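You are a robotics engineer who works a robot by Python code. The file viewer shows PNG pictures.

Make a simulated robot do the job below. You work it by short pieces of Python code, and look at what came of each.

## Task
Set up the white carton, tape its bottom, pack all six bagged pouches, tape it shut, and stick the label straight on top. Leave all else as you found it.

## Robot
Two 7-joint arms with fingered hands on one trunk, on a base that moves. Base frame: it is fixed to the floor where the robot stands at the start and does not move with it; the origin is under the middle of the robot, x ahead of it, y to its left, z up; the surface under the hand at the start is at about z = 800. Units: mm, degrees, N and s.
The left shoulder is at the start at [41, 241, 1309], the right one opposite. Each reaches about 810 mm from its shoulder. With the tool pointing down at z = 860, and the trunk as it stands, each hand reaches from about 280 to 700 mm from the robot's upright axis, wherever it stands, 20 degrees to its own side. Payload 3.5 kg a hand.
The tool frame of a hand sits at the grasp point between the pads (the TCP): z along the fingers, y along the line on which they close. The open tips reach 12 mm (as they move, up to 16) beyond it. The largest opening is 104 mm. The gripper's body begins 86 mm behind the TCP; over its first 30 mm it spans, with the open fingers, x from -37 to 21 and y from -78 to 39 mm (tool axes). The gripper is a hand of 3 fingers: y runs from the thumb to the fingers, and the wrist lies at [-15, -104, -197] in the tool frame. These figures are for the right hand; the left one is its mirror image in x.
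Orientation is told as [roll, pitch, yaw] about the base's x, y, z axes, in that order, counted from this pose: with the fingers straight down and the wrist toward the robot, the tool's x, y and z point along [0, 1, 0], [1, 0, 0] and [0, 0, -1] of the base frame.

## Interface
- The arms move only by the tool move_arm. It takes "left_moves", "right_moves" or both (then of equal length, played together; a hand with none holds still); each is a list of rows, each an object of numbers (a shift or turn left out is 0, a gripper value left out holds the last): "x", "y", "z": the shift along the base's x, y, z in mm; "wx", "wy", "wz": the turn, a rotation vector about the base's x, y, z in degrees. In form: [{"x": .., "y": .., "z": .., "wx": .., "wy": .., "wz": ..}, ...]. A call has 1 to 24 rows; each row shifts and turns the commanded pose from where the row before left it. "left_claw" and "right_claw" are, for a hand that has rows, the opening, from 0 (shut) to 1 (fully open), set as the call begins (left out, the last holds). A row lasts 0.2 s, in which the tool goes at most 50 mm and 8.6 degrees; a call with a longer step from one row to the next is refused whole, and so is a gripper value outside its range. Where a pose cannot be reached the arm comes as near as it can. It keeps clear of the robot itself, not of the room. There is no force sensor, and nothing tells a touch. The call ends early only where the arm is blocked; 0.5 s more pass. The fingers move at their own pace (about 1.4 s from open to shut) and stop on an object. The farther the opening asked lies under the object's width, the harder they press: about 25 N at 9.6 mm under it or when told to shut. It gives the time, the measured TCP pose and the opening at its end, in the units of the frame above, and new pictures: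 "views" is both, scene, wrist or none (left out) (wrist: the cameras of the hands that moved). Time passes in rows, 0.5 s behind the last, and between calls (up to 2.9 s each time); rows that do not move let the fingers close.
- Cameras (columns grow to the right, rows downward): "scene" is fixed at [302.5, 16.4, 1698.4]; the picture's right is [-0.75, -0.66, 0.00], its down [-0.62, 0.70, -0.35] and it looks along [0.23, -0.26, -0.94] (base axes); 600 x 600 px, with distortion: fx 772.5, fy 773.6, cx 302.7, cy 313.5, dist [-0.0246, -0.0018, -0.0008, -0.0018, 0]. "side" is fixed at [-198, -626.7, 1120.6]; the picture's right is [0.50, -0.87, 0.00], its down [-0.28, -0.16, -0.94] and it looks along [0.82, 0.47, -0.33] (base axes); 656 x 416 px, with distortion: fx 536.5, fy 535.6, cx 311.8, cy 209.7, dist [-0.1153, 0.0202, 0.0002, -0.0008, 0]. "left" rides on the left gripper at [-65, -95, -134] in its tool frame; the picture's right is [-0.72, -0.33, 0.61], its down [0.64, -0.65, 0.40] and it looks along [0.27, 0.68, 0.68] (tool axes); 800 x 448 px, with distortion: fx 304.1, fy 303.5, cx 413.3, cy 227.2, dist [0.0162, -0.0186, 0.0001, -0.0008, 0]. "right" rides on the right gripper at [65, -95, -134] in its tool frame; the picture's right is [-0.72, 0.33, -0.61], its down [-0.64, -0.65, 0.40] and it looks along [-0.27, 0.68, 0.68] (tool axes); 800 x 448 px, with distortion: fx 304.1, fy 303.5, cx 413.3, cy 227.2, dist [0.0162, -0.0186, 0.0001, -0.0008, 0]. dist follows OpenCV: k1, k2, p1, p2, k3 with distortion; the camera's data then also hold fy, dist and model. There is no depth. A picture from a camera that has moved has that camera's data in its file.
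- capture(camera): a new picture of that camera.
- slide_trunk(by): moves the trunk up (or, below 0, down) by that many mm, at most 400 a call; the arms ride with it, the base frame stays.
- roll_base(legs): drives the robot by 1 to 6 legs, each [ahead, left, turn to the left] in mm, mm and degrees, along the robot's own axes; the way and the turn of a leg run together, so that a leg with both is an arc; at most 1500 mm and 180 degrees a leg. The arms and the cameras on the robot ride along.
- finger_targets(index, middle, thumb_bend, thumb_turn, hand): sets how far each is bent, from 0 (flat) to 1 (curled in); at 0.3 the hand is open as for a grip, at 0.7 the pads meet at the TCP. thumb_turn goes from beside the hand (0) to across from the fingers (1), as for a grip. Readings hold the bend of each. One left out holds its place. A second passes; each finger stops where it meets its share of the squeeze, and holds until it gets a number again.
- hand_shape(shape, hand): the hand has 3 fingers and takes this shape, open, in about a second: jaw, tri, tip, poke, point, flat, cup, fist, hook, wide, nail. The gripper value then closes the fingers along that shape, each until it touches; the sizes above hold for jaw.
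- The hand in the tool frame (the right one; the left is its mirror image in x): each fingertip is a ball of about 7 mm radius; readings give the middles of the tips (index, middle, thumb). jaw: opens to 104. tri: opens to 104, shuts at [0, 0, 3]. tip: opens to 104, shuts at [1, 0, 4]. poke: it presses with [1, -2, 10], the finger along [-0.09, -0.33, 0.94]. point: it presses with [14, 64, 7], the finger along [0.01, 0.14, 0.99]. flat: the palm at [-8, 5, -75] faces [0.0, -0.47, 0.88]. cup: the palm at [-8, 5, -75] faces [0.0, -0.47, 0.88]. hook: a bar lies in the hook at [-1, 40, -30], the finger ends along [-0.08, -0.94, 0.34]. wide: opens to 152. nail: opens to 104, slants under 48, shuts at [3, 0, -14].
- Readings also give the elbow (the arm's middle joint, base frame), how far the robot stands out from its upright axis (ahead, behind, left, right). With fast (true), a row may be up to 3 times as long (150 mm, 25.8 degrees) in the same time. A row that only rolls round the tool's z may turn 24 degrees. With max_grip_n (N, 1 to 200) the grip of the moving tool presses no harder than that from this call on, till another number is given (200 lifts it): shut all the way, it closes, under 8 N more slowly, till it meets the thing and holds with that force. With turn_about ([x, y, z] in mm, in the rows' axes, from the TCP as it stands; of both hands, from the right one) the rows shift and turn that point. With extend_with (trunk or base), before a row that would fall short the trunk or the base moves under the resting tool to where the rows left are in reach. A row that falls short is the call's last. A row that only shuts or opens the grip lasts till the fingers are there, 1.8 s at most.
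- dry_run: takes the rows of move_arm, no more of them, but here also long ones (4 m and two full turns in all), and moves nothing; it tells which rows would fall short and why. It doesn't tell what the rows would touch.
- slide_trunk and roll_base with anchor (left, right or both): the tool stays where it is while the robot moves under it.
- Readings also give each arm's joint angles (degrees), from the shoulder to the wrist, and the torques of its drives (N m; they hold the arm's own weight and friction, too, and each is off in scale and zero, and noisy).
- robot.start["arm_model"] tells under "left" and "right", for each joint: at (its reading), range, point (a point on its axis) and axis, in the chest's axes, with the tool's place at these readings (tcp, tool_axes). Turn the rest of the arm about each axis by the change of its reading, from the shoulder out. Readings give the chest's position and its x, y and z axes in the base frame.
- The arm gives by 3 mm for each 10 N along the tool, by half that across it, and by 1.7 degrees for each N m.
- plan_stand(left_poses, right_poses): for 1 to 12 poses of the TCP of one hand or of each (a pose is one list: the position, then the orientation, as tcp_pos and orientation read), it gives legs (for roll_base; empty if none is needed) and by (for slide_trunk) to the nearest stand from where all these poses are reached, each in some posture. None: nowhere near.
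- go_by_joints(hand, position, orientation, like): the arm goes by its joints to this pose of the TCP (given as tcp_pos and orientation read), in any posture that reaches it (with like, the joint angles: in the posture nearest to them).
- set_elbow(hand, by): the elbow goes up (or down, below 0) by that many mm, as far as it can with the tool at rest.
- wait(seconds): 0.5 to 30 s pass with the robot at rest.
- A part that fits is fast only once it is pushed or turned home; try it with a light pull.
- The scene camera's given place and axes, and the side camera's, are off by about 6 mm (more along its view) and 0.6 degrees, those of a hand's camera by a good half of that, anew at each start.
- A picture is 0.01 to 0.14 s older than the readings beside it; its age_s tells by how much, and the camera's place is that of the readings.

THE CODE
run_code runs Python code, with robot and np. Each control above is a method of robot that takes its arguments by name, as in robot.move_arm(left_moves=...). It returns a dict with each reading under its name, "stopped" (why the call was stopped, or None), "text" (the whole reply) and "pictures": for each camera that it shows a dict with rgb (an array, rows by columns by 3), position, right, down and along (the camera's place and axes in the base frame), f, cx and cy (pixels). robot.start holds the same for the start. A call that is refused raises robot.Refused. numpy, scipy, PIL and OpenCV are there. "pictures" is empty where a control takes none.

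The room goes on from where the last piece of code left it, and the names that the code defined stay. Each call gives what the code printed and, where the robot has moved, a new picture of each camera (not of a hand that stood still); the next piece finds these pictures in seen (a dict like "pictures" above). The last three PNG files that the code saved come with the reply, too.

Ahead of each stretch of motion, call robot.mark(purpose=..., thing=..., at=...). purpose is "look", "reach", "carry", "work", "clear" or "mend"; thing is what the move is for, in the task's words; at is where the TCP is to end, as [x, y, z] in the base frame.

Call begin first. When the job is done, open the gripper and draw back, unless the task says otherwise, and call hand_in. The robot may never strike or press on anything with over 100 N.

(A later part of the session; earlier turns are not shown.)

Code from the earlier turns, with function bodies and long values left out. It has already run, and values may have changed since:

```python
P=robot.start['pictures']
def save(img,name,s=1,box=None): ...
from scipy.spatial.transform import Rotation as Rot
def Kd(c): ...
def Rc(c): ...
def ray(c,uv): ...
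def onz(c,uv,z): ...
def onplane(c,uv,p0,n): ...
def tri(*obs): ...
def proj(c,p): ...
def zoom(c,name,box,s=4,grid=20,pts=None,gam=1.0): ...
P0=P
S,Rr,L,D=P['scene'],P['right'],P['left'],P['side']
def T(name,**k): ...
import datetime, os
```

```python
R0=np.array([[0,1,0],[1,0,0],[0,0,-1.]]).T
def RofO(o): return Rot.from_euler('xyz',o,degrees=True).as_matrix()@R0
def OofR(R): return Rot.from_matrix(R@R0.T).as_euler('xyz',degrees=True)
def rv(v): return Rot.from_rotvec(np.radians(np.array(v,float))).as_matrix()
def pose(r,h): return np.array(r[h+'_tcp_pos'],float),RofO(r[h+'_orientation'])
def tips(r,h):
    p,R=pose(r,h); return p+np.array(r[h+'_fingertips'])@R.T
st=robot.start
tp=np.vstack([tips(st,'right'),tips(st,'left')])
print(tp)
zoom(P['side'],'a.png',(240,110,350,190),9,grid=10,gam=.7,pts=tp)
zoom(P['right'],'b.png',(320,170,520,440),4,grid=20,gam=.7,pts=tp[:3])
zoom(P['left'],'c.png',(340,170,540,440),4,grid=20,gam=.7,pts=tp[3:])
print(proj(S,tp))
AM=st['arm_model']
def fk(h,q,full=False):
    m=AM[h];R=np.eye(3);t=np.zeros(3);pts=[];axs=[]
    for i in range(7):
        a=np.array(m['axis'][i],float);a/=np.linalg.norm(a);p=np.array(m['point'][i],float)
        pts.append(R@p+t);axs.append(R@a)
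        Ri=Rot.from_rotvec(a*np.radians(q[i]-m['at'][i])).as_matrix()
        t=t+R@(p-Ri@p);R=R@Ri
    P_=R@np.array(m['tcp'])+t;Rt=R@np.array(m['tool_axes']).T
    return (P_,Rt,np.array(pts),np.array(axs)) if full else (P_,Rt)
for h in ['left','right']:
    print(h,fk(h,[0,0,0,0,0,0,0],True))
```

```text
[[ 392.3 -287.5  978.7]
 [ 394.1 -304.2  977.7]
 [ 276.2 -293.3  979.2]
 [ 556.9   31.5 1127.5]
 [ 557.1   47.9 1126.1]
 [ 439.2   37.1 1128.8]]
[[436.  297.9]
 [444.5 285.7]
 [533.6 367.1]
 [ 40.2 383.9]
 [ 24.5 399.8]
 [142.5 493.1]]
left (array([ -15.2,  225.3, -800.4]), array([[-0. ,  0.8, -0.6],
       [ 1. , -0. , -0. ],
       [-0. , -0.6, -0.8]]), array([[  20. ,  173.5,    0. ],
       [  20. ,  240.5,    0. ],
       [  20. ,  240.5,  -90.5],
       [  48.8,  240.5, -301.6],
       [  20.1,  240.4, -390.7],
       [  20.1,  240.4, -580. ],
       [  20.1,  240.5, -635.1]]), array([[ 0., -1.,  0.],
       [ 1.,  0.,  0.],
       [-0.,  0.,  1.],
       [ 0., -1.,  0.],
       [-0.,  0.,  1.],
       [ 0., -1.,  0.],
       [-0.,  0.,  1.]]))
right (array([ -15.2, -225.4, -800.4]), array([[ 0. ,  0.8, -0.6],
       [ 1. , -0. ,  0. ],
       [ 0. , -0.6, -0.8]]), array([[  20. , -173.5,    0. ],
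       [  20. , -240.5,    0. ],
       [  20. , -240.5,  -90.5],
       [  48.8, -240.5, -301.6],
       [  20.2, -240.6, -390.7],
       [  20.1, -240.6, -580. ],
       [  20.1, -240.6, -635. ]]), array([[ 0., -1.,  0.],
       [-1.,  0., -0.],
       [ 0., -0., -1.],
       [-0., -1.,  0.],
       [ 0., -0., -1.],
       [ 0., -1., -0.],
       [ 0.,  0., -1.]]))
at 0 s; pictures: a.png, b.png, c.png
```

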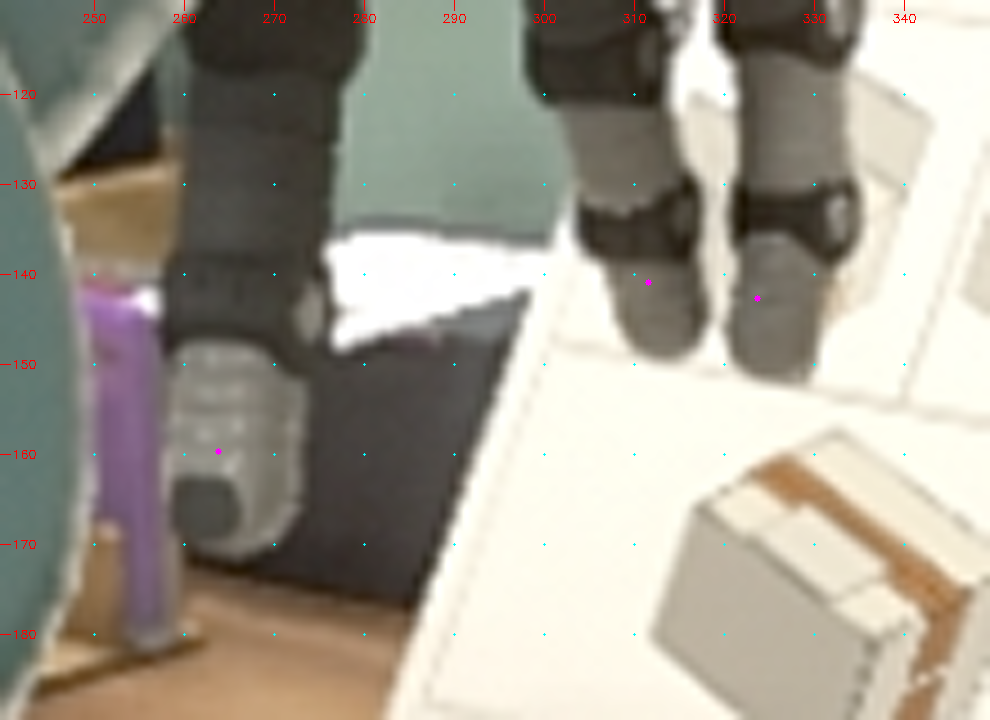

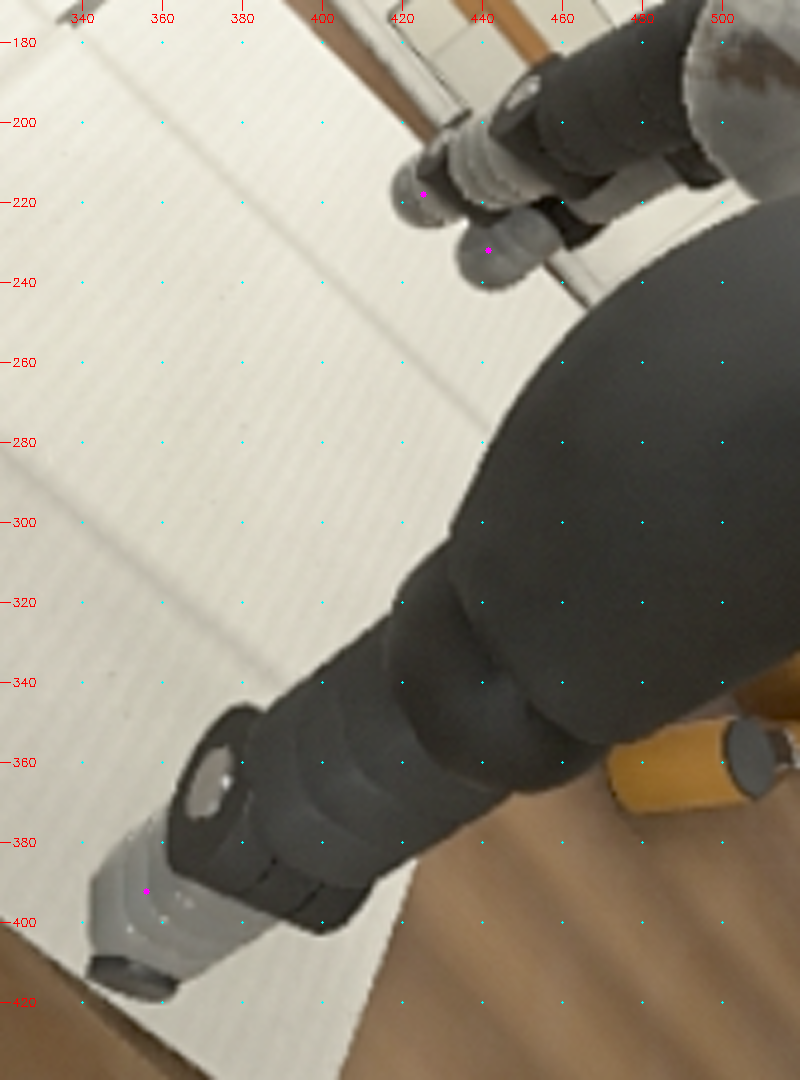

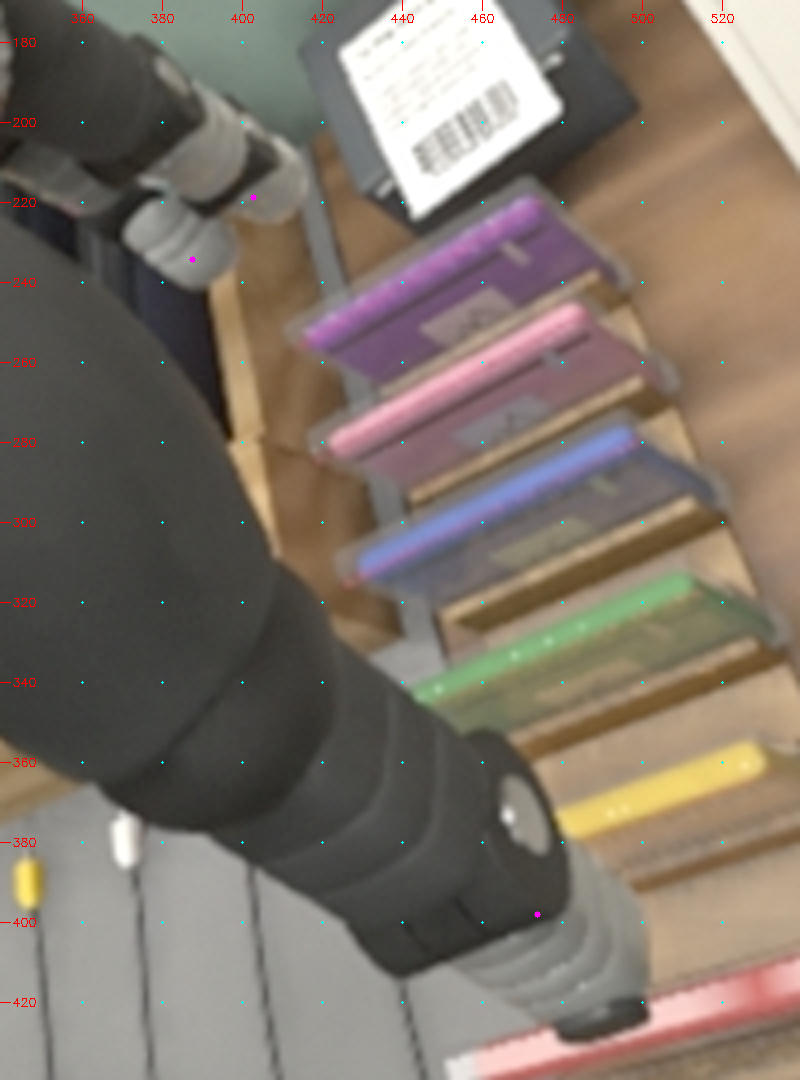

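```python
from scipy.optimize import least_squares
CAL={k:np.zeros(6) for k in ['scene','side','left','right']}
def corr(name,c,x=None):
    x=CAL[name] if x is None else x
    R=Rc(c);d=dict(c);d['position']=np.array(c['position'],float)+R@x[:3];R=R@rv(x[3:])
    d['right'],d['down'],d['along']=R[:,0],R[:,1],R[:,2];return d
RAW={}   # key -> (camname, picture)
for k in P0: RAW[k+'0']=(k,P0[k])
OBS={}   # point -> list of (key,uv)
KNOWN=[] # (key,uv,xyz,sigma_px)
def ob(name,**k):
    OBS.setdefault(name,[]).extend(k.items())
ob('FL',scene0=(138.5,364),right0=(277.5,61.5),left0=(578.3,243),side0=(267,198.5))
ob('Fslot',scene0=(242,272.5),right0=(369.5,149),left0=(699.3,163.5),side0=(343.5,211))
ob('Fin',scene0=(287,321),right0=(336,175),left0=(764,212),side0=(316,225))
ob('Nin',scene0=(360,393),right0=(266,235),side0=(266.5,250.5))
ob('NL',scene0=(308.5,546),right0=(11,154.5),side0=(151.5,248.5))
ob('Nslot',scene0=(408.5,444),right0=(190.5,295.5),side0=(227,270.5))
ob('FR',scene0=(372.5,160.5),side0=(473.5,240))
ob('FRc',scene0=(420.5,200.5),side0=(458.5,259))
ob('Lcn',scene0=(254,493),right0=(120,109))
ob('Lcf',scene0=(183,417),right0=(225,76),left0=(617.5,295))
ob('bBL',scene0=(97,336),right0=(299.5,46),left0=(545,218.5),side0=(283,190.5))
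ob('bBR',scene0=(362.5,157),side0=(477,241))
ob('bTL',left0=(432,51),side0=(329,56.5))
ob('bTR',right0=(631,130),side0=(529,67))
ob('hub',scene0=(466.5,103),side0=(561.5,238))
ob('roller',scene0=(502,181.5),side0=(500,258.5),right0=(507,358.5))
ob('red',scene0=(224.7,134.5),side0=(412.5,143),left0=(688.5,18.5),right0=(475.5,115))
ob('labL',left0=(442.5,224),side0=(276,148.7)) if False else None
for key,uv,i in [('scene0',(426,296),0),('scene0',(523,367),2),('side0',(312.5,143.5),0),('side0',(325.5,146),1),('side0',(265.5,163),2),
   ('right0',(425.5,217.5),0),('right0',(442.5,233),1),('right0',(357,398),2),('left0',(407.5,216),3),('left0',(389.5,233),4),('left0',(483,409),5)]:
    KNOWN.append((key,uv,tp[i],2.0 if i not in(2,5) else 5.0))
def BA(verbose=True):
    names=list(OBS);cams=list(CAL);hk=[k for k,(n,c) in RAW.items() if n in('left','right')]
    x0=np.concatenate([np.concatenate([CAL[c] for c in cams]),np.zeros(6*len(hk))]+[tri(*[(corr(*RAW[k]),uv) for k,uv in OBS[n]])[0] for n in names])
    o=24+6*len(hk)
    def f(x):
        cs={}
        for k,(n,c) in RAW.items():
            e=x[6*cams.index(n):6*cams.index(n)+6].copy()
            if k in hk: e+=x[24+6*hk.index(k):30+6*hk.index(k)]
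            cs[k]=corr(n,c,e)
        r=[]
        for i,c in enumerate(cams):
            s=np.array([4,4,7,.45,.45,.45])*(1 if i<2 else .6); r+=list(x[6*i:6*i+6]/s)
        r+=list((x[24:o].reshape(-1,6)/np.array([1,1,1,.12,.12,.12])).ravel())
        for i,n in enumerate(names):
            for k,uv in OBS[n]: r+=list((proj(cs[k],x[o+3*i:o+3*i+3])[0]-uv)/0.7)
        for k,uv,p,s in KNOWN: r+=list((proj(cs[k],p)[0]-uv)/s)
        return np.array(r)
    s=least_squares(f,x0,loss='soft_l1')
    for i,c in enumerate(cams): CAL[c]=s.x[6*i:6*i+6]
    pts={n:s.x[o+3*i:o+3*i+3] for i,n in enumerate(names)}
    if verbose:
        print('cost',s.cost,len(s.fun))
        for c in cams: print(c,np.round(CAL[c],2).tolist())
        for n in names: print(n,pts[n],[np.round(proj(corr(*RAW[k]),pts[n])[0]-uv,1).tolist() for k,uv in OBS[n]])
    return pts
pts=BA()
```

```text
cost 18.60904973166386 156
scene [1.82, 0.67, -3.45, -0.05, 0.48, -0.39]
side [-1.1, -2.48, 5.85, 0.25, -0.01, 0.32]
left [-1.84, 0.62, 8.45, -0.12, -0.06, -0.1]
right [-0.69, 0.14, 0.76, 0.03, 0.06, 0.29]
FL [619.1 -59.4 807.5] [[0.4, 0.5], [0.4, -0.5], [-0.6, 0.3], [1.2, 0.2]]
Fslot [ 607.  -228.1  814.2] [[-0.1, 0.1], [0.1, -0.2], [-0.4, 0.5], [0.4, -0.0]]
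Fin [ 521.5 -218.5  813.9] [[0.6, -0.0], [-0.1, 0.0], [-0.9, -0.5], [-0.8, 0.1]]
Nin [ 396.9 -208.5  813.5] [[0.1, 0.1], [-0.2, -0.3], [0.6, -0.0]]
NL [327.7 -37.8 807.4] [[-0.3, -0.1], [0.3, 0.1], [-3.0, -0.6]]
Nslot [ 315.5 -199.7  812.8] [[0.2, 0.3], [-0.1, -0.4], [0.5, 0.0]]
FR [ 589.2 -462.2  811.6] [[-0.1, 0.8], [0.9, -0.4]]
FRc [ 505.  -459.6  811.4] [[0.1, -0.3], [-0.3, 0.1]]
Lcn [413.1 -40.9 807.9] [[-0.2, -1.0], [-0.3, -0.1]]
Lcf [534.9 -49.  804.5] [[-0.1, 0.3], [0.5, -0.1], [-0.3, 0.2]]
bBL [684.5 -50.9 805.4] [[-0.2, -0.3], [0.1, -0.1], [0.0, 0.4], [-0.2, 0.1]]
bBR [ 606.1 -462.9  803.4] [[0.0, -0.0], [-0.1, 0.0]]
bTL [ 829.5  -79.5 1065.7] [[-0.3, 0.5], [0.2, -0.2]]
bTR [ 752.2 -492.3 1064.4] [[0.1, 0.1], [-0.0, 0.1]]
hub [ 539.5 -589.   856. ] [[0.0, -0.0], [-0.0, 0.0]]
roller [ 435.8 -527.   853.9] [[-0.2, -0.4], [-0.1, -0.2], [-0.4, 0.6]]
red [ 704.5 -312.5  925.8] [[-0.2, -0.2], [-0.7, 0.4], [-0.5, 0.0], [-0.1, 0.1]]
at 0 s; pictures: none, as the robot has not moved
```

```python
def C(name,c): return corr(name,c)
S,Rr,L,D=[corr(k,P0[k]) for k in ['scene','right','left','side']]
ZT=801.5
ang=np.radians(-11.0)
for nm,c,uvs in [('front',S,[(286,527),(230,570)]),('frontR',Rr,[(52,134),(0,70)]),('frontD',D,[(300,303),(380,338)]),('right',S,[(440,22),(538,118),(600,183)]),('rightD',D,[(600,369),(656,244)]),('rack',L,[(577,429),(483,450),(495,247),(499,197),(417,205),(497,151)])]:
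    print(nm,[onz(c,uv,ZT) for uv in uvs])
def Ry(a): c,s=np.cos(a),np.sin(a);return np.array([[c,0,s],[0,1,0],[-s,0,c]])
def Rx(a): c,s=np.cos(a),np.sin(a);return np.array([[1,0,0],[0,c,-s],[0,s,c]])
def Rz(a): c,s=np.cos(a),np.sin(a);return np.array([[c,-s,0],[s,c,0],[0,0,1]])
def unit(v): v=np.array(v,float);return v/np.linalg.norm(v)
Z0={h:fk(h,[0]*7,True) for h in ['left','right']}
WR={h:Z0[h][1].T@(Z0[h][2][5]-Z0[h][0]) for h in Z0};print(WR)
LIM=np.array(AM['left']['range'],float)
def ik(h,p,R,chest,sw=np.arange(-180,180,5)):
    """all postures: list of (swivel,q,margin,elbow) ; chest=(pos,axes as columns)"""
    cp,cR=chest;sg=1 if h=='left' else -1
    p=cR.T@(p-cp);R=cR.T@R
    w=p+R@WR[h];s=np.array([20,240.5*sg,0.]);d=w-s;dn=np.linalg.norm(d)
    e0=np.array([28.8,0,-301.6]);f0=np.array([-28.7,0,-278.4]);l1,l2=np.linalg.norm(e0),np.linalg.norm(f0)
    c=(dn*dn-l1*l1-l2*l2)/(2*l1*l2)
    if abs(c)>1: return []
    q4=np.arccos(c)+np.arctan2(28.8,301.6)+np.arctan2(28.7,278.4)
    R4=Ry(-q4);w0=e0+R4@f0
    def fr(a,b):
        a=unit(a);b=unit(b-a*(a@b));return np.array([a,b,np.cross(a,b)]).T
    F0=fr(w0,e0);dd=unit(d);ref=unit(np.array([0,0,-1.])-dd*(-dd[2]));ref2=np.cross(dd,ref)*sg
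    out=[]
    for a in sw:
        ed=ref*np.cos(np.radians(a))+ref2*np.sin(np.radians(a))
        Rs=fr(d,ed)@F0.T
        e=Rot.from_matrix(Rs).as_euler('YXZ',degrees=True)
        Rw=(Rs@R4).T@R@Z0[h][1].T
        g=Rot.from_matrix(Rw).as_euler('ZYZ',degrees=True)
        for e_ in (e,np.array([e[0]+180,180-e[1],e[2]+180])):
          for g_ in (g,np.array([g[0]+180,-g[1],g[2]+180])):
            q=np.array([-e_[0],sg*e_[1],sg*e_[2],np.degrees(q4),sg*g_[0],-g_[1],sg*g_[2]]);q=(q+180)%360-180
            m=np.minimum(q-LIM[:,0],LIM[:,1]-q).min()
            if m>0: out.append((a,q,m,cp+cR@(s+Rs@e0)))
    return out
def chest_of(r): return np.array(r['chest position'],float),np.array(r['chest axes'],float).T
import warnings;warnings.filterwarnings('ignore')
for h in ['left','right']:
    sol=ik(h,*pose(st,h),chest_of(st))
    b=min(sol,key=lambda s:np.abs(s[1]-st[h+'_joint angles']).sum());print(h,b,st[h+'_joint angles'])
```

```text
front [array([360.2, -36.9, 801.5]), array([375.5,  38.7, 801.5])]
frontR [array([360.9, -33.5, 801.5]), array([374.4,  36.8, 801.5])]
frontD [array([ 304.1, -319.7,  801.5]), array([ 278.7, -436.3,  801.5])]
right [array([ 669.1, -714.5,  801.5]), array([ 466. , -675.5,  801.5]), array([ 343.8, -647.6,  801.5])]
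rightD [array([ 327.7, -656.5,  801.5]), array([ 737.1, -725.5,  801.5])]
rack [array([437.9,  87.6, 801.5]), array([464.6, 213.1, 801.5]), array([702.8,  40.2, 801.5]), array([782.2, -19.9, 801.5]), array([918.4, 127.9, 801.5]), array([876.7, -76. , 801.5])]
{'left': array([  15. , -104.4, -197.3]), 'right': array([ -15.1, -104.5, -197.3])}
left (np.int64(35), array([  56.1,    3. ,  -41.4,  104.5,   13.7, -113.8,   45.5]), np.float64(1.1541955914742772), array([ 293.9,  237.3, 1143.1])) [56.0, 3.1, -41.2, 104.7, 13.7, -114.0, 45.4]
right (np.int64(40), array([-13. ,  33.9,   4.4, 142.9,  23.2, -85.8,  24. ]), np.float64(1.1336919640409633), array([  -2.4, -410.5, 1062. ])) [-13.1, 32.8, 4.9, 142.9, 23.0, -86.1, 22.9]
at 0 s; pictures: none, as the robot has not moved
```

```python
Z=np.array([0,0,1.])
TA=np.radians(-11.5);U=np.array([np.cos(TA),np.sin(TA),0]);V=np.array([-np.sin(TA),np.cos(TA),0])
def W_(u,v,z): return U*u+V*v+Z*z
def uvz(p): p=np.array(p,float);return np.stack([p@U,p@V,p[...,2]],-1)
CA=np.radians(-4.4);ca=np.array([np.cos(CA),np.sin(CA),0]);cb=np.array([-np.sin(CA),np.cos(CA),0])
A0=np.array([474,-45,0.])
def CF(a,b,z): return A0+ca*a+cb*b+Z*z
def Rzy(z,y):
    z=unit(z);y=np.array(y,float);y=unit(y-z*(z@y));return np.array([np.cross(y,z),y,z]).T
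def cs(d): return np.cos(np.radians(d)),np.sin(np.radians(d))
def Rin(inw,tau):
    c,s=cs(tau);return Rzy(inw*c-Z*s,-Z*c-inw*s)
def at(pt,R,off): return np.array(pt,float)-R@np.array(off,float),R
def chest_at(u,v,dz,hd=-11.5):
    R=Rz(np.radians(hd));cp,cR=chest_of(st);return W_(u,v,0)+R@(cp+Z*dz),R@cR
def best(h,p,R,ch,lo=0,hi=110):
    s=ik(h,p,R,ch,np.arange(lo,hi+1,10))
    return max(s,key=lambda x:x[2]) if s else None
tests=[]
tests.append(('Lstop','left',*at(CF(-25,9,810),Rin(-cb,-8),(0,106,-19))))
tests.append(('Rscoop','right',*at(CF(-25,-420,810),Rin(cb,55),(0,59,3))))
tests.append(('Rover','right',*at(CF(-25,-180,925),Rin(cb,55),(0,59,3))))
for nm,y in [('a',-Z),('b',ca-Z),('c',ca),('f',-ca)]:
    tests.append(('Lg'+nm,'left',CF(0,10,886 if nm=='a' else 960),Rzy(-cb,y)))
    tests.append(('Rg'+nm,'right',CF(0,-252,886 if nm=='a' else 960),Rzy(cb,y)))
def gunpose(roller,e,t,gl=200):
    c,s=cs(e);h=c*t+s*Z;n=-s*t+c*Z;a=np.cross(n,h)
    return roller+h*gl+n*8,Rzy(-a,-n)
for nm,dv,z,e in [('t0',-133,960,110),('t1',-120,1022,70),('t2',120,1022,40),('t3',133,960,35),('T0',-133,880,110),('T3',133,880,35)]:
    tests.append((nm,'right',*gunpose(W_(480,-130+dv,z),e,V)))
print([t[0] for t in tests])
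for u in [0,60,120]:
  for v in [-130,-60]:
    for dz in [0,-100]:
        ch=chest_at(u,v,dz);o=[]
        for nm,h,p,R in tests:
            b=best(h,p,R,ch);o.append('  -- ' if b is None else '%2d@%-3d'%(b[2],b[0]))
        print(u,v,dz,' '.join(o))
```

```text
['Lstop', 'Rscoop', 'Rover', 'Lga', 'Rga', 'Lgb', 'Rgb', 'Lgc', 'Rgc', 'Lgf', 'Rgf', 't0', 't1', 't2', 't3', 'T0', 'T3']
0 -130 0 63@90  46@90  26@80  60@90  32@30  54@50  53@60  66@100 51@90    --    --  17@0    5@0     --    --  30@20    -- 
0 -130 -100 53@70  42@100 28@100 60@90  56@90  38@20  52@50  45@30  50@90    --    --   6@0    6@0     --    --  14@0     -- 
0 -60 0 66@80  47@100 38@100 64@90  22@0   49@40  55@50  62@80  47@100   --    --  23@0    2@0    8@80   1@70  35@20   0@60 
0 -60 -100 48@50  43@100 37@110 55@70  49@100 33@20  56@50  41@30  46@30   8@110   --  12@0    2@0    8@100  1@90  20@0    1@70 
60 -130 0 58@80  44@90  30@90  64@90  56@90  42@30  53@50  56@90  61@90    --    --   7@0     --    --    --  21@10    -- 
60 -130 -100 40@60  41@100 31@100 45@60  59@80  26@10  37@20  34@20  44@30  12@110   --    --    --    --    --   4@0     -- 
60 -60 0 52@50  47@100 40@100 58@60  55@90  37@30  56@50  51@70  56@100 12@110   --  13@0     --   5@80   1@60  26@20   1@50 
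60 -60 -100 34@40  42@100 37@110 40@50  57@90  21@0   40@30  30@20  48@100 24@110   --   2@0     --   5@100   --  10@0    0@60 
120 -130 0 46@60  40@90  31@90  51@70  62@80  32@30  40@30  47@80  54@80  15@110  2@110   --    --    --    --  14@10    -- 
120 -130 -100 28@40  27@90  31@100 33@50  43@60  16@10  24@10  25@20  32@20  22@110 17@110   --    --    --    --    --    -- 
120 -60 0 41@40  40@90  31@90  46@50  63@90  28@20  43@30  42@60  57@100 26@110   --   6@0     --   1@70    --  20@20   1@40 
120 -60 -100 23@30  27@90  25@100 28@30  46@70  10@0   27@20  20@10  36@20  33@110  8@110   --    --   0@110   --   3@0     --
at 0 s; pictures: none, as the robot has not moved
```

```python
from scipy.spatial.transform import Slerp,RotationSpline
from scipy.interpolate import CubicSpline,PchipInterpolator
LAST=st
CMD={h:pose(st,h) for h in ['left','right']}
def rvof(R): return np.degrees(Rot.from_matrix(R).as_rotvec())
def dist2(a,b,vl,va): return max(np.linalg.norm(b[0]-a[0])/vl,np.linalg.norm(rvof(b[1]@a[1].T))/va)
def plan(wps,vl=35,va=7,ease=True,start=None):
    """wps: {hand:[(p,R),..]} equal counts; returns {hand:[poses per row]} on a smooth path"""
    start=start or CMD
    hs=list(wps);W={h:[start[h]]+list(wps[h]) for h in hs};n=len(W[hs[0]])
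    t=np.r_[0,np.cumsum([max(1e-3,max(dist2(W[h][i],W[h][i+1],vl,va) for h in hs)) for i in range(n-1)])]
    f={}
    for h in hs:
        ps=np.array([w[0] for w in W[h]]);Rs=Rot.from_matrix([w[1] for w in W[h]])
        f[h]=(PchipInterpolator(t,ps),Slerp(t,Rs))
    N=max(1,int(np.ceil(t[-1]+(1 if ease and t[-1]>2.5 else 0))))
    while True:
        w=np.ones(N)
        if ease and N>3: w[0]=w[-1]=.5
        s=np.minimum(np.cumsum(w)/w.sum()*t[-1],t[-1])
        out={h:[(f[h][0](x),f[h][1](x).as_matrix()) for x in s] for h in hs}
        if all(dist2(a,b,49,8.5)<=1 for h in hs for a,b in zip([start[h]]+out[h][:-1],out[h])): return out
        N+=1
def rows_of(p0,ps):
    r=[]
    for a,b in zip([p0]+ps[:-1],ps):
        d=b[0]-a[0];w=rvof(b[1]@a[1].T)
        r.append(dict(zip(['x','y','z','wx','wy','wz'],[round(float(x),3) for x in list(d)+list(w)])))
    return r
def show(r,hs=('left','right')):
    for h in hs:
        p,R=pose(r,h)
        print(h,'uvz',uvz(p),'xyz',p,'err',p-CMD[h][0],rvof(R@CMD[h][1].T),'gap',r[h+'_finger_gap'],'q',np.round(r[h+'_joint angles']).astype(int).tolist())
    if r.get('stopped'): print('STOPPED',r['stopped'])
def run(pl,claw=None,views=None,quiet=False,**kw):
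    global LAST
    hs=list(pl);n=len(pl[hs[0]]);k=int(np.ceil(n/24));ix=np.linspace(0,n,k+1).round().astype(int)
    for j in range(k):
        a=dict(kw)
        for h in hs:
            a[h+'_moves']=rows_of(CMD[h],pl[h][ix[j]:ix[j+1]])
            if claw and h in claw and j==0: a[h+'_claw']=float(claw[h])
        if views and j==k-1: a['views']=views
        r=robot.move_arm(**a);LAST=r
        for h in hs: CMD[h]=pl[h][ix[j+1]-1]
        if r.get('stopped'):
            print(r['text']);show(r,hs);raise RuntimeError('stopped: %s'%r['stopped'])
    if not quiet: show(r,hs)
    return r
def dry(pl):
    a={}
    for h in pl:
        ps=pl[h]
        if len(ps)>24: ps=[ps[i] for i in np.linspace(0,len(ps)-1,24).round().astype(int)]
        a[h+'_moves']=rows_of(CMD[h],ps)
    r=robot.dry_run(**a);print(r['text']);return r
def cat(*pls): return {h:sum([p[h] for p in pls],[]) for h in pls[0]}
def ends(pl): return {h:pl[h][-1] for h in pl}
def mark(purpose,thing,p): robot.mark(purpose=purpose,thing=thing,at=[round(float(x),1) for x in p])
def track(h,ps,ch=None,q0=None,verbose=True):
    ch=ch or chest_of(LAST);q=np.array(LAST[h+'_joint angles'] if q0 is None else q0,float);out=[]
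    for p,R in ps:
        s=ik(h,p,R,ch,np.arange(-20,131,5))
        if not s: out.append(None);continue
        b=min(s,key=lambda x:np.linalg.norm(x[1]-q)-0.5*min(x[2],25));out.append((int(b[0]),int(b[2]),int(np.abs(b[1]-q).max())));q=b[1]
    if verbose: print(h,out,q.round())
    return out,q
Lstop=at(CF(-25,22,840),Rin(-cb,-8),(0,106,-19))
Rsc=at(CF(-28,-428,840),Rin(cb,55),(0,59,3))
pl=plan({'left':[(Lstop[0]+Z*70+cb*15,Lstop[1]),Lstop],'right':[(Rsc[0]+Z*40,Rsc[1]),Rsc]})
print(len(pl['left']),Lstop[0],Rsc[0]);track('left',pl['left']);track('right',pl['right']);dry(pl)
```

```text
21 [450.4 -25.2 947.6] [ 416.8 -423.1  876.3]
left [(35, 0, 2), (40, 1, 10), (40, 1, 5), (40, 1, 5), (40, 2, 5), (40, 3, 4), (40, 5, 4), (40, 7, 4), (40, 10, 4), (40, 13, 3), (40, 16, 3), (40, 19, 3), (40, 22, 3), (40, 26, 3), (40, 30, 3), (40, 34, 3), (40, 38, 4), (40, 42, 4), (40, 43, 2), (40, 41, 6), (40, 40, 4)] [ 33.  17. -41.  72.  91. -66. 100.]
right [(40, 2, 2), (40, 5, 3), (40, 7, 3), (40, 10, 3), (40, 13, 3), (40, 16, 3), (40, 18, 3), (40, 17, 3), (40, 15, 3), (40, 14, 3), (40, 13, 3), (40, 13, 3), (40, 12, 3), (40, 11, 3), (40, 11, 4), (40, 10, 4), (40, 10, 4), (40, 10, 4), (40, 11, 1), (40, 14, 3), (40, 16, 1)] [ 16.  37.  -1.  85.  35. -98.  92.]
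every row is in reach
left fingertips at the last pose, as now bent (base frame): [[456.0, -35.0, 891.0], [439.0, -35.0, 890.0], [452.0, -17.0, 1007.0]]
right fingertips at the last pose, as now bent (base frame): [[420.0, -469.0, 840.0], [403.0, -468.0, 839.0], [421.0, -374.0, 908.0]]
at 0 s; pictures: scene, side
```

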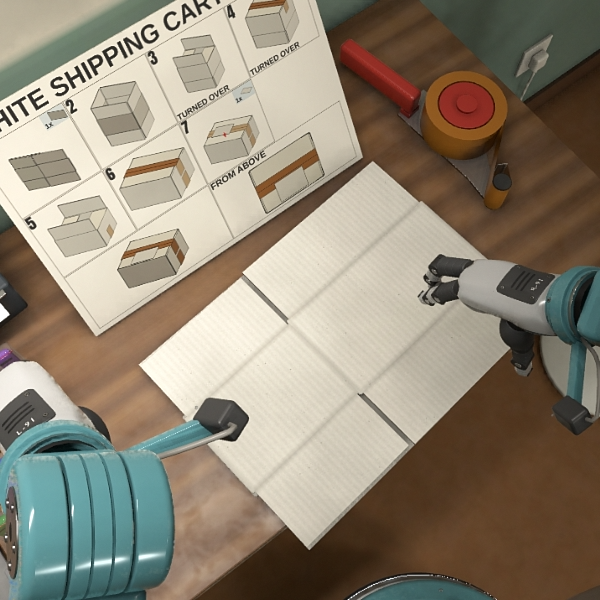

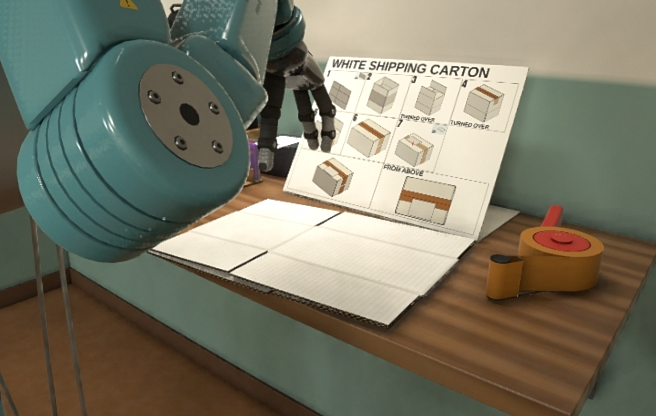

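```python
mark('reach','white carton, left folded edge',Lstop[0])
r=robot.hand_shape(shape='flat',hand='left');LAST=r
print(r['left_fingertips'],r['left_bend'])
ft=np.array(r['left_fingertips']);FLAT=ft[:2].mean(0)
Lstop=at(CF(-25,20,842),Rin(-cb,-8),FLAT)
pl=plan({'left':[(Lstop[0]+Z*70+cb*15,Lstop[1]),Lstop],'right':[(Rsc[0]+Z*40,Rsc[1]),Rsc]})
mark('reach','white carton, both folded edges',Rsc[0])
r=run(pl)
def toCF(p): d=np.array(p)-A0;return np.stack([d@ca,d@cb,d[...,2]],-1)
print(toCF(tips(r,'left')),toCF(tips(r,'right')));print(r['text'])
```

```text
[[-11.8, 95.1, -22.3], [10.8, 102.7, -15.8], [-49.5, 51.2, -44.4]] [0.0, 0.02, 0.34, 0.19]
left uvz [445.5  64.4 944.3] xyz [449.4 -25.7 944.3] err [-0.3  2.5  1.7] [-0.1  0.3 -0.2] gap 0.0 q [28, 11, -29, 71, 80, -74, 99]
right uvz [ 491.6 -332.4  877.2] xyz [ 415.5 -423.7  877.2] err [-1.3 -0.6  0.9] [-0.2  0.3  0.1] gap 103.6 q [20, 19, 20, 86, 10, -106, 73]
[[-16.1  25.3 849.7]
 [-37.1  21.1 837. ]
 [ 13.8  55.8 881.5]] [[ -23.3 -427.3  841.9]
 [ -40.  -428.3  840.2]
 [ -28.9 -332.3  908.6]]
clock: 5.6
left_tcp_pos: [449.4, -25.7, 944.3]
left_orientation: [177.9, 81.9, -96.7]
left_finger_gap: 0.0
left_shape: flat
left_bend: [0.01, 0.0, 0.7, 0.0]
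left_fingertips: [[-10.4, 92.5, -21.2], [10.6, 105.8, -18.8], [-40.0, 56.5, -47.0]]
left_joint angles: [28.5, 10.6, -28.6, 71.2, 80.4, -74.1, 98.8]
left_joint torques: [8.89, 0.66, 3.3, 3.53, 0.76, 0.16, -0.1]
left_elbow: [188.3, 279.1, 1049.5]
right_tcp_pos: [415.5, -423.7, 877.2]
right_orientation: [-0.4, 34.8, -94.5]
right_finger_gap: 103.6
right_shape: jaw
right_bend: [0.3, 0.3, 0.3, 0.97]
right_fingertips: [[6.1, 57.3, 3.1], [-10.6, 59.1, 4.1], [0.3, -58.8, 2.6]]
right_joint angles: [19.5, 18.6, 19.6, 85.5, 9.6, -106.5, 72.7]
right_joint torques: [7.98, 4.93, 0.6, 4.69, -0.21, 0.08, 0.08]
right_elbow: [146.1, -346.2, 1041.7]
left joints allow a turn about the tool's z of: [120.0, -40.0]
right joints allow a turn about the tool's z of: [60.0, -140.0]
trunk travel left (down, up): [-405.0, 349.0]
robot x, y, heading: [1.6, -0.5, -0.2]
stands out: [545.0, 240.0, 352.0, 510.0]
chest position: [20.6, 0.0, 1310.0]
chest axes: [[0.9982, 0.0, -0.0593], [0.0, 1.0, 0.0], [0.0593, 0.0, 0.9982]]
at 6 s; pictures: scene, right, left, side
```

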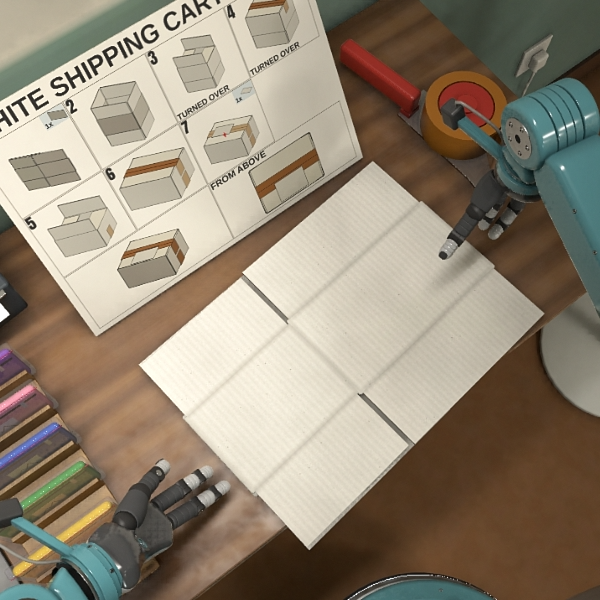

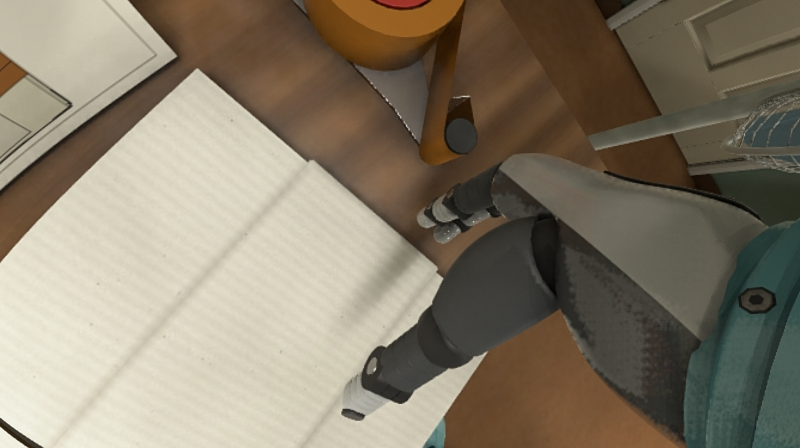

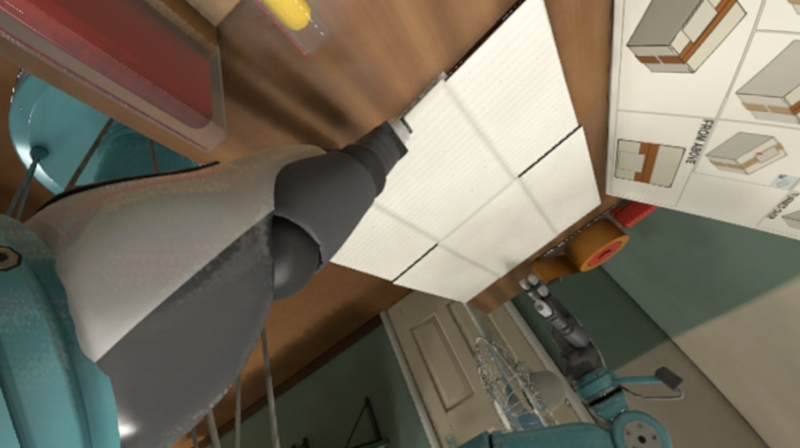

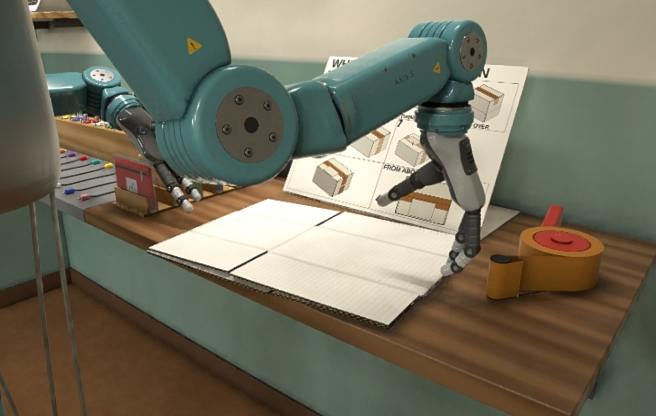

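```python
P1=dict(seen);r1=LAST
for k in P1: RAW[k+'1']=(k,P1[k])
tp1=np.vstack([tips(r1,'right'),tips(r1,'left')])
def cam(k,P=None): return corr(k,(P or seen)[k])
zoom(cam('right'),'a.png',(150,0,620,300),3,pts=np.array([pts[k] for k in ['FR','FRc','bBR','roller']]),gam=.8)
zoom(cam('left'),'b.png',(370,0,700,320),4,pts=np.vstack([[pts[k] for k in ['FR','FRc','bBR','roller','Fslot','Fin','Nin','Nslot','Lcf','hub']],tp1]),gam=.9)
zoom(cam('scene'),'c.png',(0,330,300,600),4.5,pts=tp1,gam=.8)
print(proj(cam('scene'),tp1),proj(cam('side'),tp1))
```

```text
[[483.5 224.5]
 [493.7 233.4]
 [445.5 252.5]
 [206.6 473.4]
 [223.3 486.4]
 [162.8 468.2]] [[449.3 263.4]
 [445.1 269.6]
 [381.5 200.9]
 [195.  196.6]
 [188.2 207.4]
 [193.8 172.2]]
at 6 s; pictures: a.png, b.png, c.png
```

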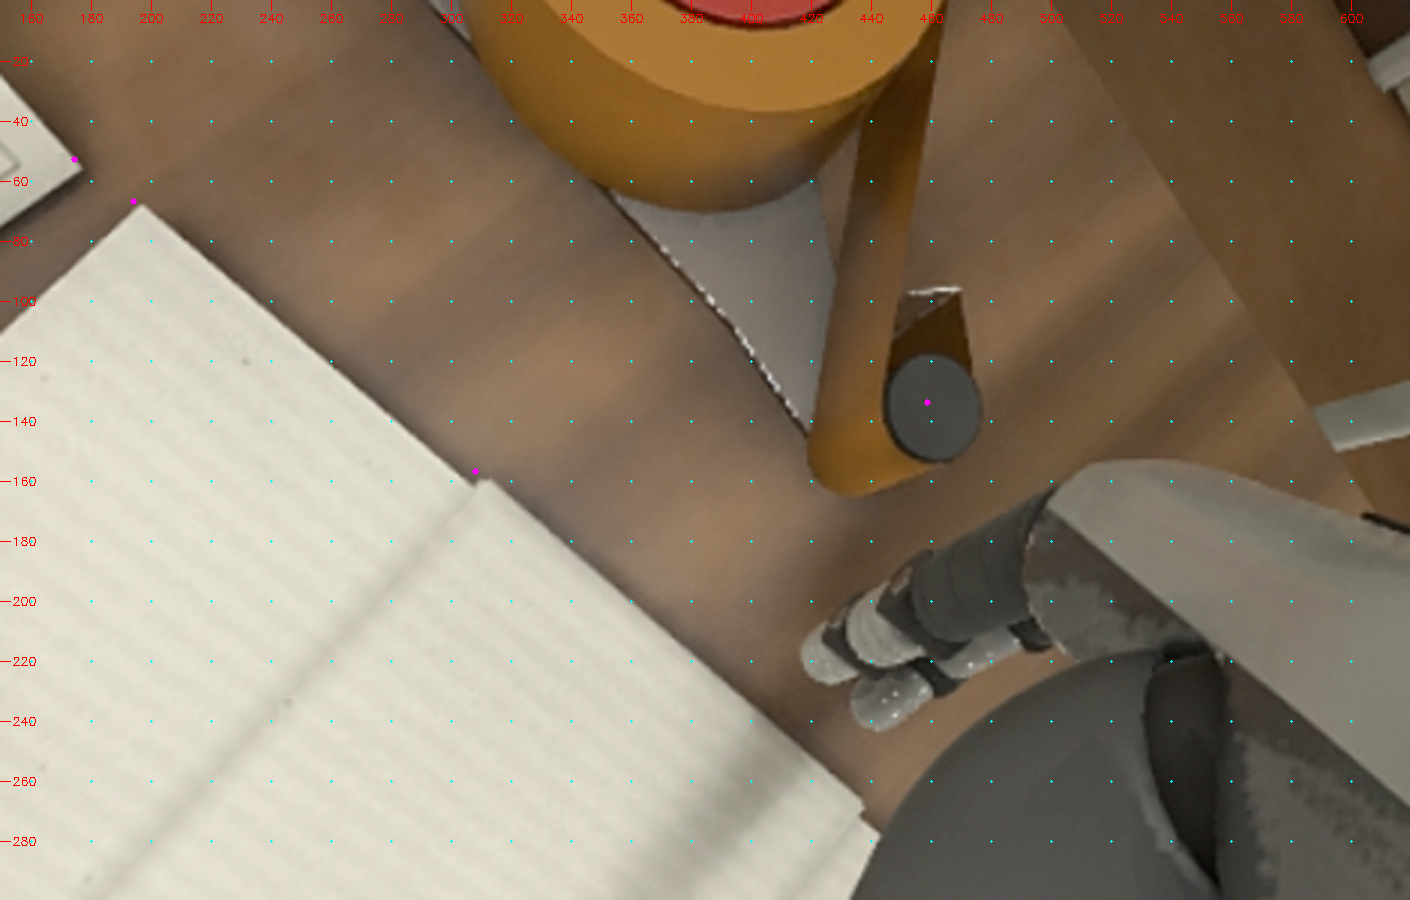

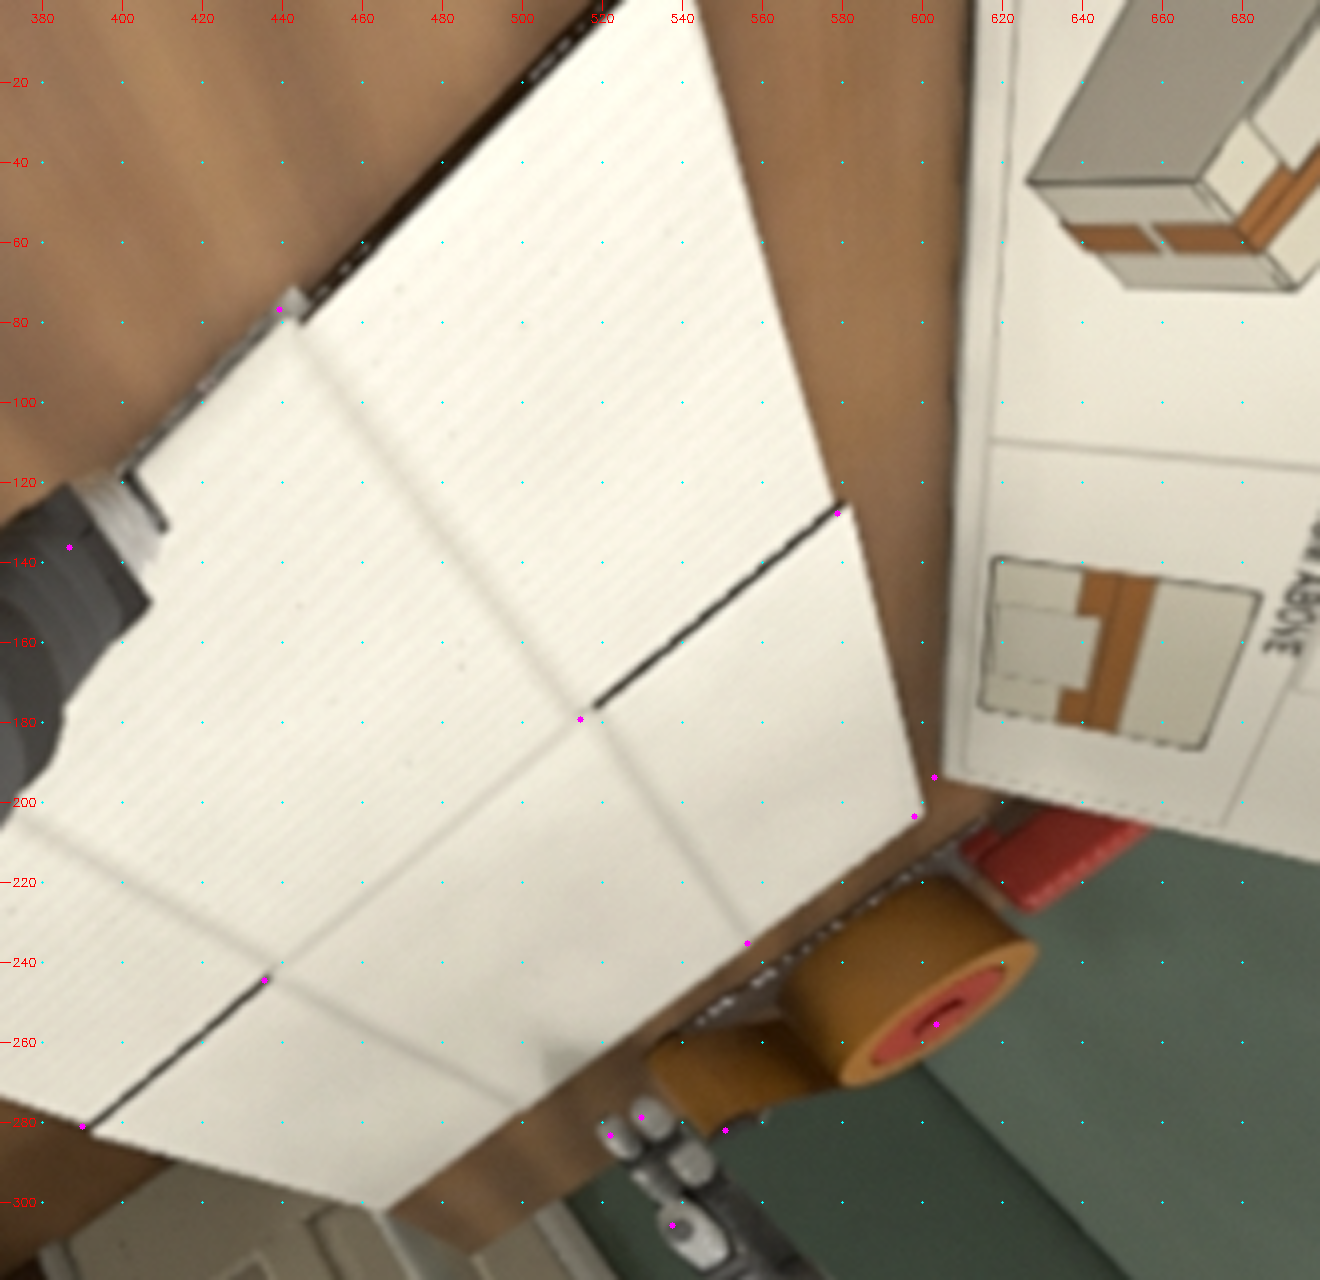

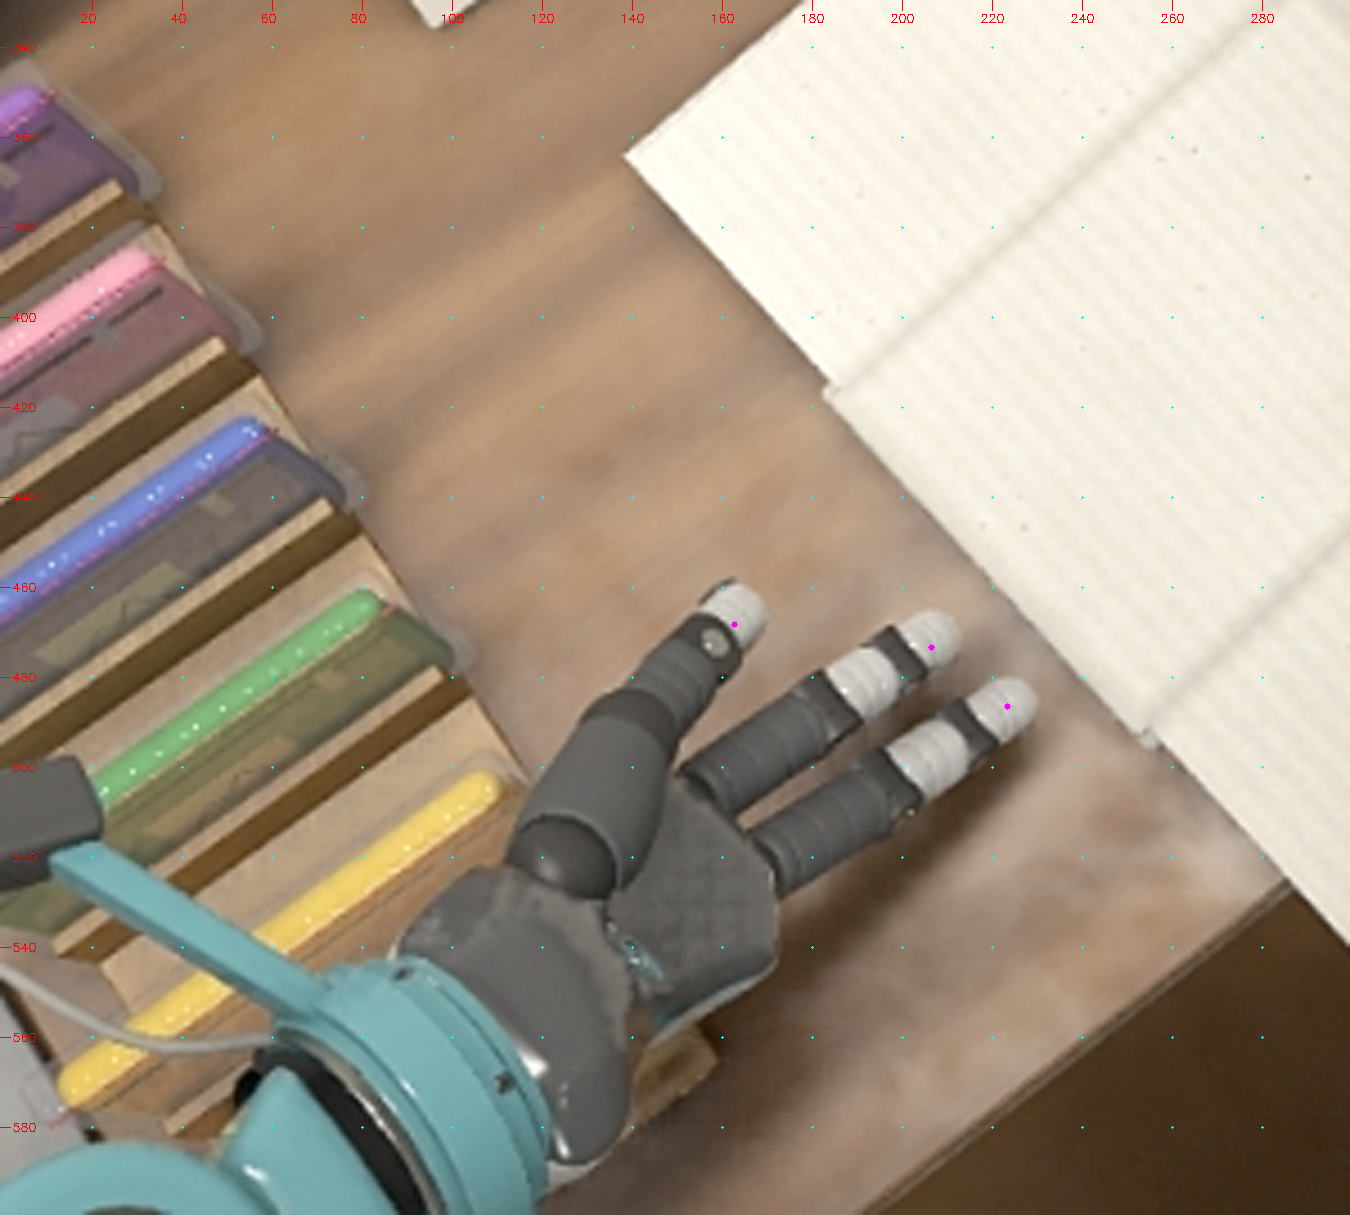

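```python
ob('FR',right1=(196.3,67.5),left1=(600.3,203.5));ob('FRc',right1=(312,158.7));ob('bBR',right1=(177,56),left1=(605,193.5));ob('roller',right1=(460.5,135.3))
ob('Fslot',left1=(581.7,126));ob('Fin',left1=(518,176.5));ob('Nin',left1=(436.5,243.5));ob('Nslot',left1=(391,280.5));ob('Lcf',left1=(442.5,74.5));ob('hub',left1=(605,255))
ob('NRc',right1=(438,268),scene1=(495,266.5),side0=(423,295));ob('NR',scene1=(544,314.5),side0=(388.5,323.5),left1=(466,302))
ob('blade',right1=(470,96),scene0=(507.3,163),side0=(523,260))
ob('yel',scene1=(108.5,504),left0=(528,358),left1=(303,22));ob('grn',scene1=(82,463.5),left0=(510.5,315));ob('blu',scene1=(56,425),left0=(496.5,278));ob('pnk',scene1=(32,387.5),left0=(484,248));ob('pur',scene1=(7,351.5),left0=(473,220.5))
for key,uv,i in [('scene1',(206.5,471.5),3),('scene1',(223,486),4),('scene1',(163,466),5),('left1',(532,279),0),('left1',(524,284),1),('left1',(540,306),2),('scene1',(445,253),2)]:
    KNOWN.append((key,uv,tp1[i],1.5))
pts=BA(False);print({c:np.round(CAL[c],2).tolist() for c in CAL})
for k in pts: print(k,pts[k],'cf',toCF(pts[k]),'uvz',uvz(pts[k]))
zoom(cam('side'),'a.png',(40,80,260,260),6,gam=.8)
```

```text
{'scene': [1.49, -1.33, -4.55, -0.18, 0.49, -0.36], 'side': [-3.34, -2.41, 4.58, 0.22, 0.12, 0.37], 'left': [-3.11, 1.18, 8.71, -0.16, -0.1, -0.18], 'right': [-1.41, -0.43, 0.4, -0.01, 0.05, 0.32]}
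FL [619.6 -58.9 806.7] cf [146.2  -2.7 806.7] uvz [618.9  65.8 806.7]
Fslot [ 607.6 -228.   813.2] cf [ 147.3 -172.2  813.2] uvz [ 640.9 -102.3  813.2]
Fin [ 522.4 -218.5  812.5] cf [  61.6 -169.2  812.5] uvz [ 555.5 -109.9  812.5]
Nin [ 396.6 -208.1  812.7] cf [ -64.7 -168.5  812.7] uvz [ 430.1 -124.8  812.7]
NL [327.5 -37.3 807.2] cf [-146.7   -3.6  807.2] uvz [328.3  28.7 807.2]
Nslot [ 315.  -199.2  812.6] cf [-146.7 -165.9  812.6] uvz [ 348.4 -132.4  812.6]
FR [ 589.6 -462.7  811.4] cf [ 147.3 -407.6  811.4] uvz [ 670.  -335.8  811.4]
FRc [ 503.9 -460.   811. ] cf [  61.7 -411.5  811. ] uvz [ 585.5 -350.3  811. ]
Lcn [413.  -40.4 807.5] cf [-61.1  -0.1 807.5] uvz [412.8  42.8 807.5]
Lcf [535.  -48.5 803.9] cf [ 61.1   1.2 803.9] uvz [534.   59.1 803.9]
bBL [685.1 -50.4 804.4] cf [210.9  10.8 804.4] uvz [681.4  87.2 804.4]
bBR [ 605.7 -462.7  802.8] cf [ 163.4 -406.3  802.8] uvz [ 685.8 -332.6  802.8]
bTL [ 831.8  -78.6 1064.9] cf [ 359.3   -6.1 1064.9] uvz [ 830.8   88.8 1064.9]
bTR [ 752.8 -492.9 1064. ] cf [ 312.4 -425.2 1064. ] uvz [ 836.  -332.9 1064. ]
hub [ 539.5 -589.5  855. ] cf [ 107.  -537.9  855. ] uvz [ 646.2 -470.1  855. ]
roller [ 435.5 -527.2  853.4] cf [  -1.4 -483.8  853.4] uvz [ 531.9 -429.8  853.4]
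red [ 705.5 -312.6  925. ] cf [ 251.4 -249.   925. ] uvz [ 753.7 -165.7  925. ]
NRc [ 376.1 -449.9  810.9] cf [ -66.6 -411.2  810.9] uvz [ 458.2 -365.9  810.9]
NR [ 292.4 -438.8  812. ] cf [-150.9 -406.6  812. ] uvz [ 374.  -371.7  812. ]
blade [ 445.7 -553.5  852.7] cf [  10.8 -509.1  852.7] uvz [ 547.1 -453.5  852.7]
yel [507.   72.5 888.5] cf [ 23.9 119.7 888.5] uvz [482.3 172.2 888.5]
grn [557.4  62.9 888.7] cf [ 74.9 114.  888.7] uvz [533.7 172.8 888.7]
blu [610.3  53.5 883.5] cf [128.4 108.6 883.5] uvz [587.4 174.1 883.5]
pnk [659.1  43.3 886.3] cf [177.8 102.2 886.3] uvz [637.2 173.8 886.3]
pur [711.3  34.  885.2] cf [230.6  97.  885.2] uvz [690.3 175.2 885.2]
at 6 s; pictures: a.png
```

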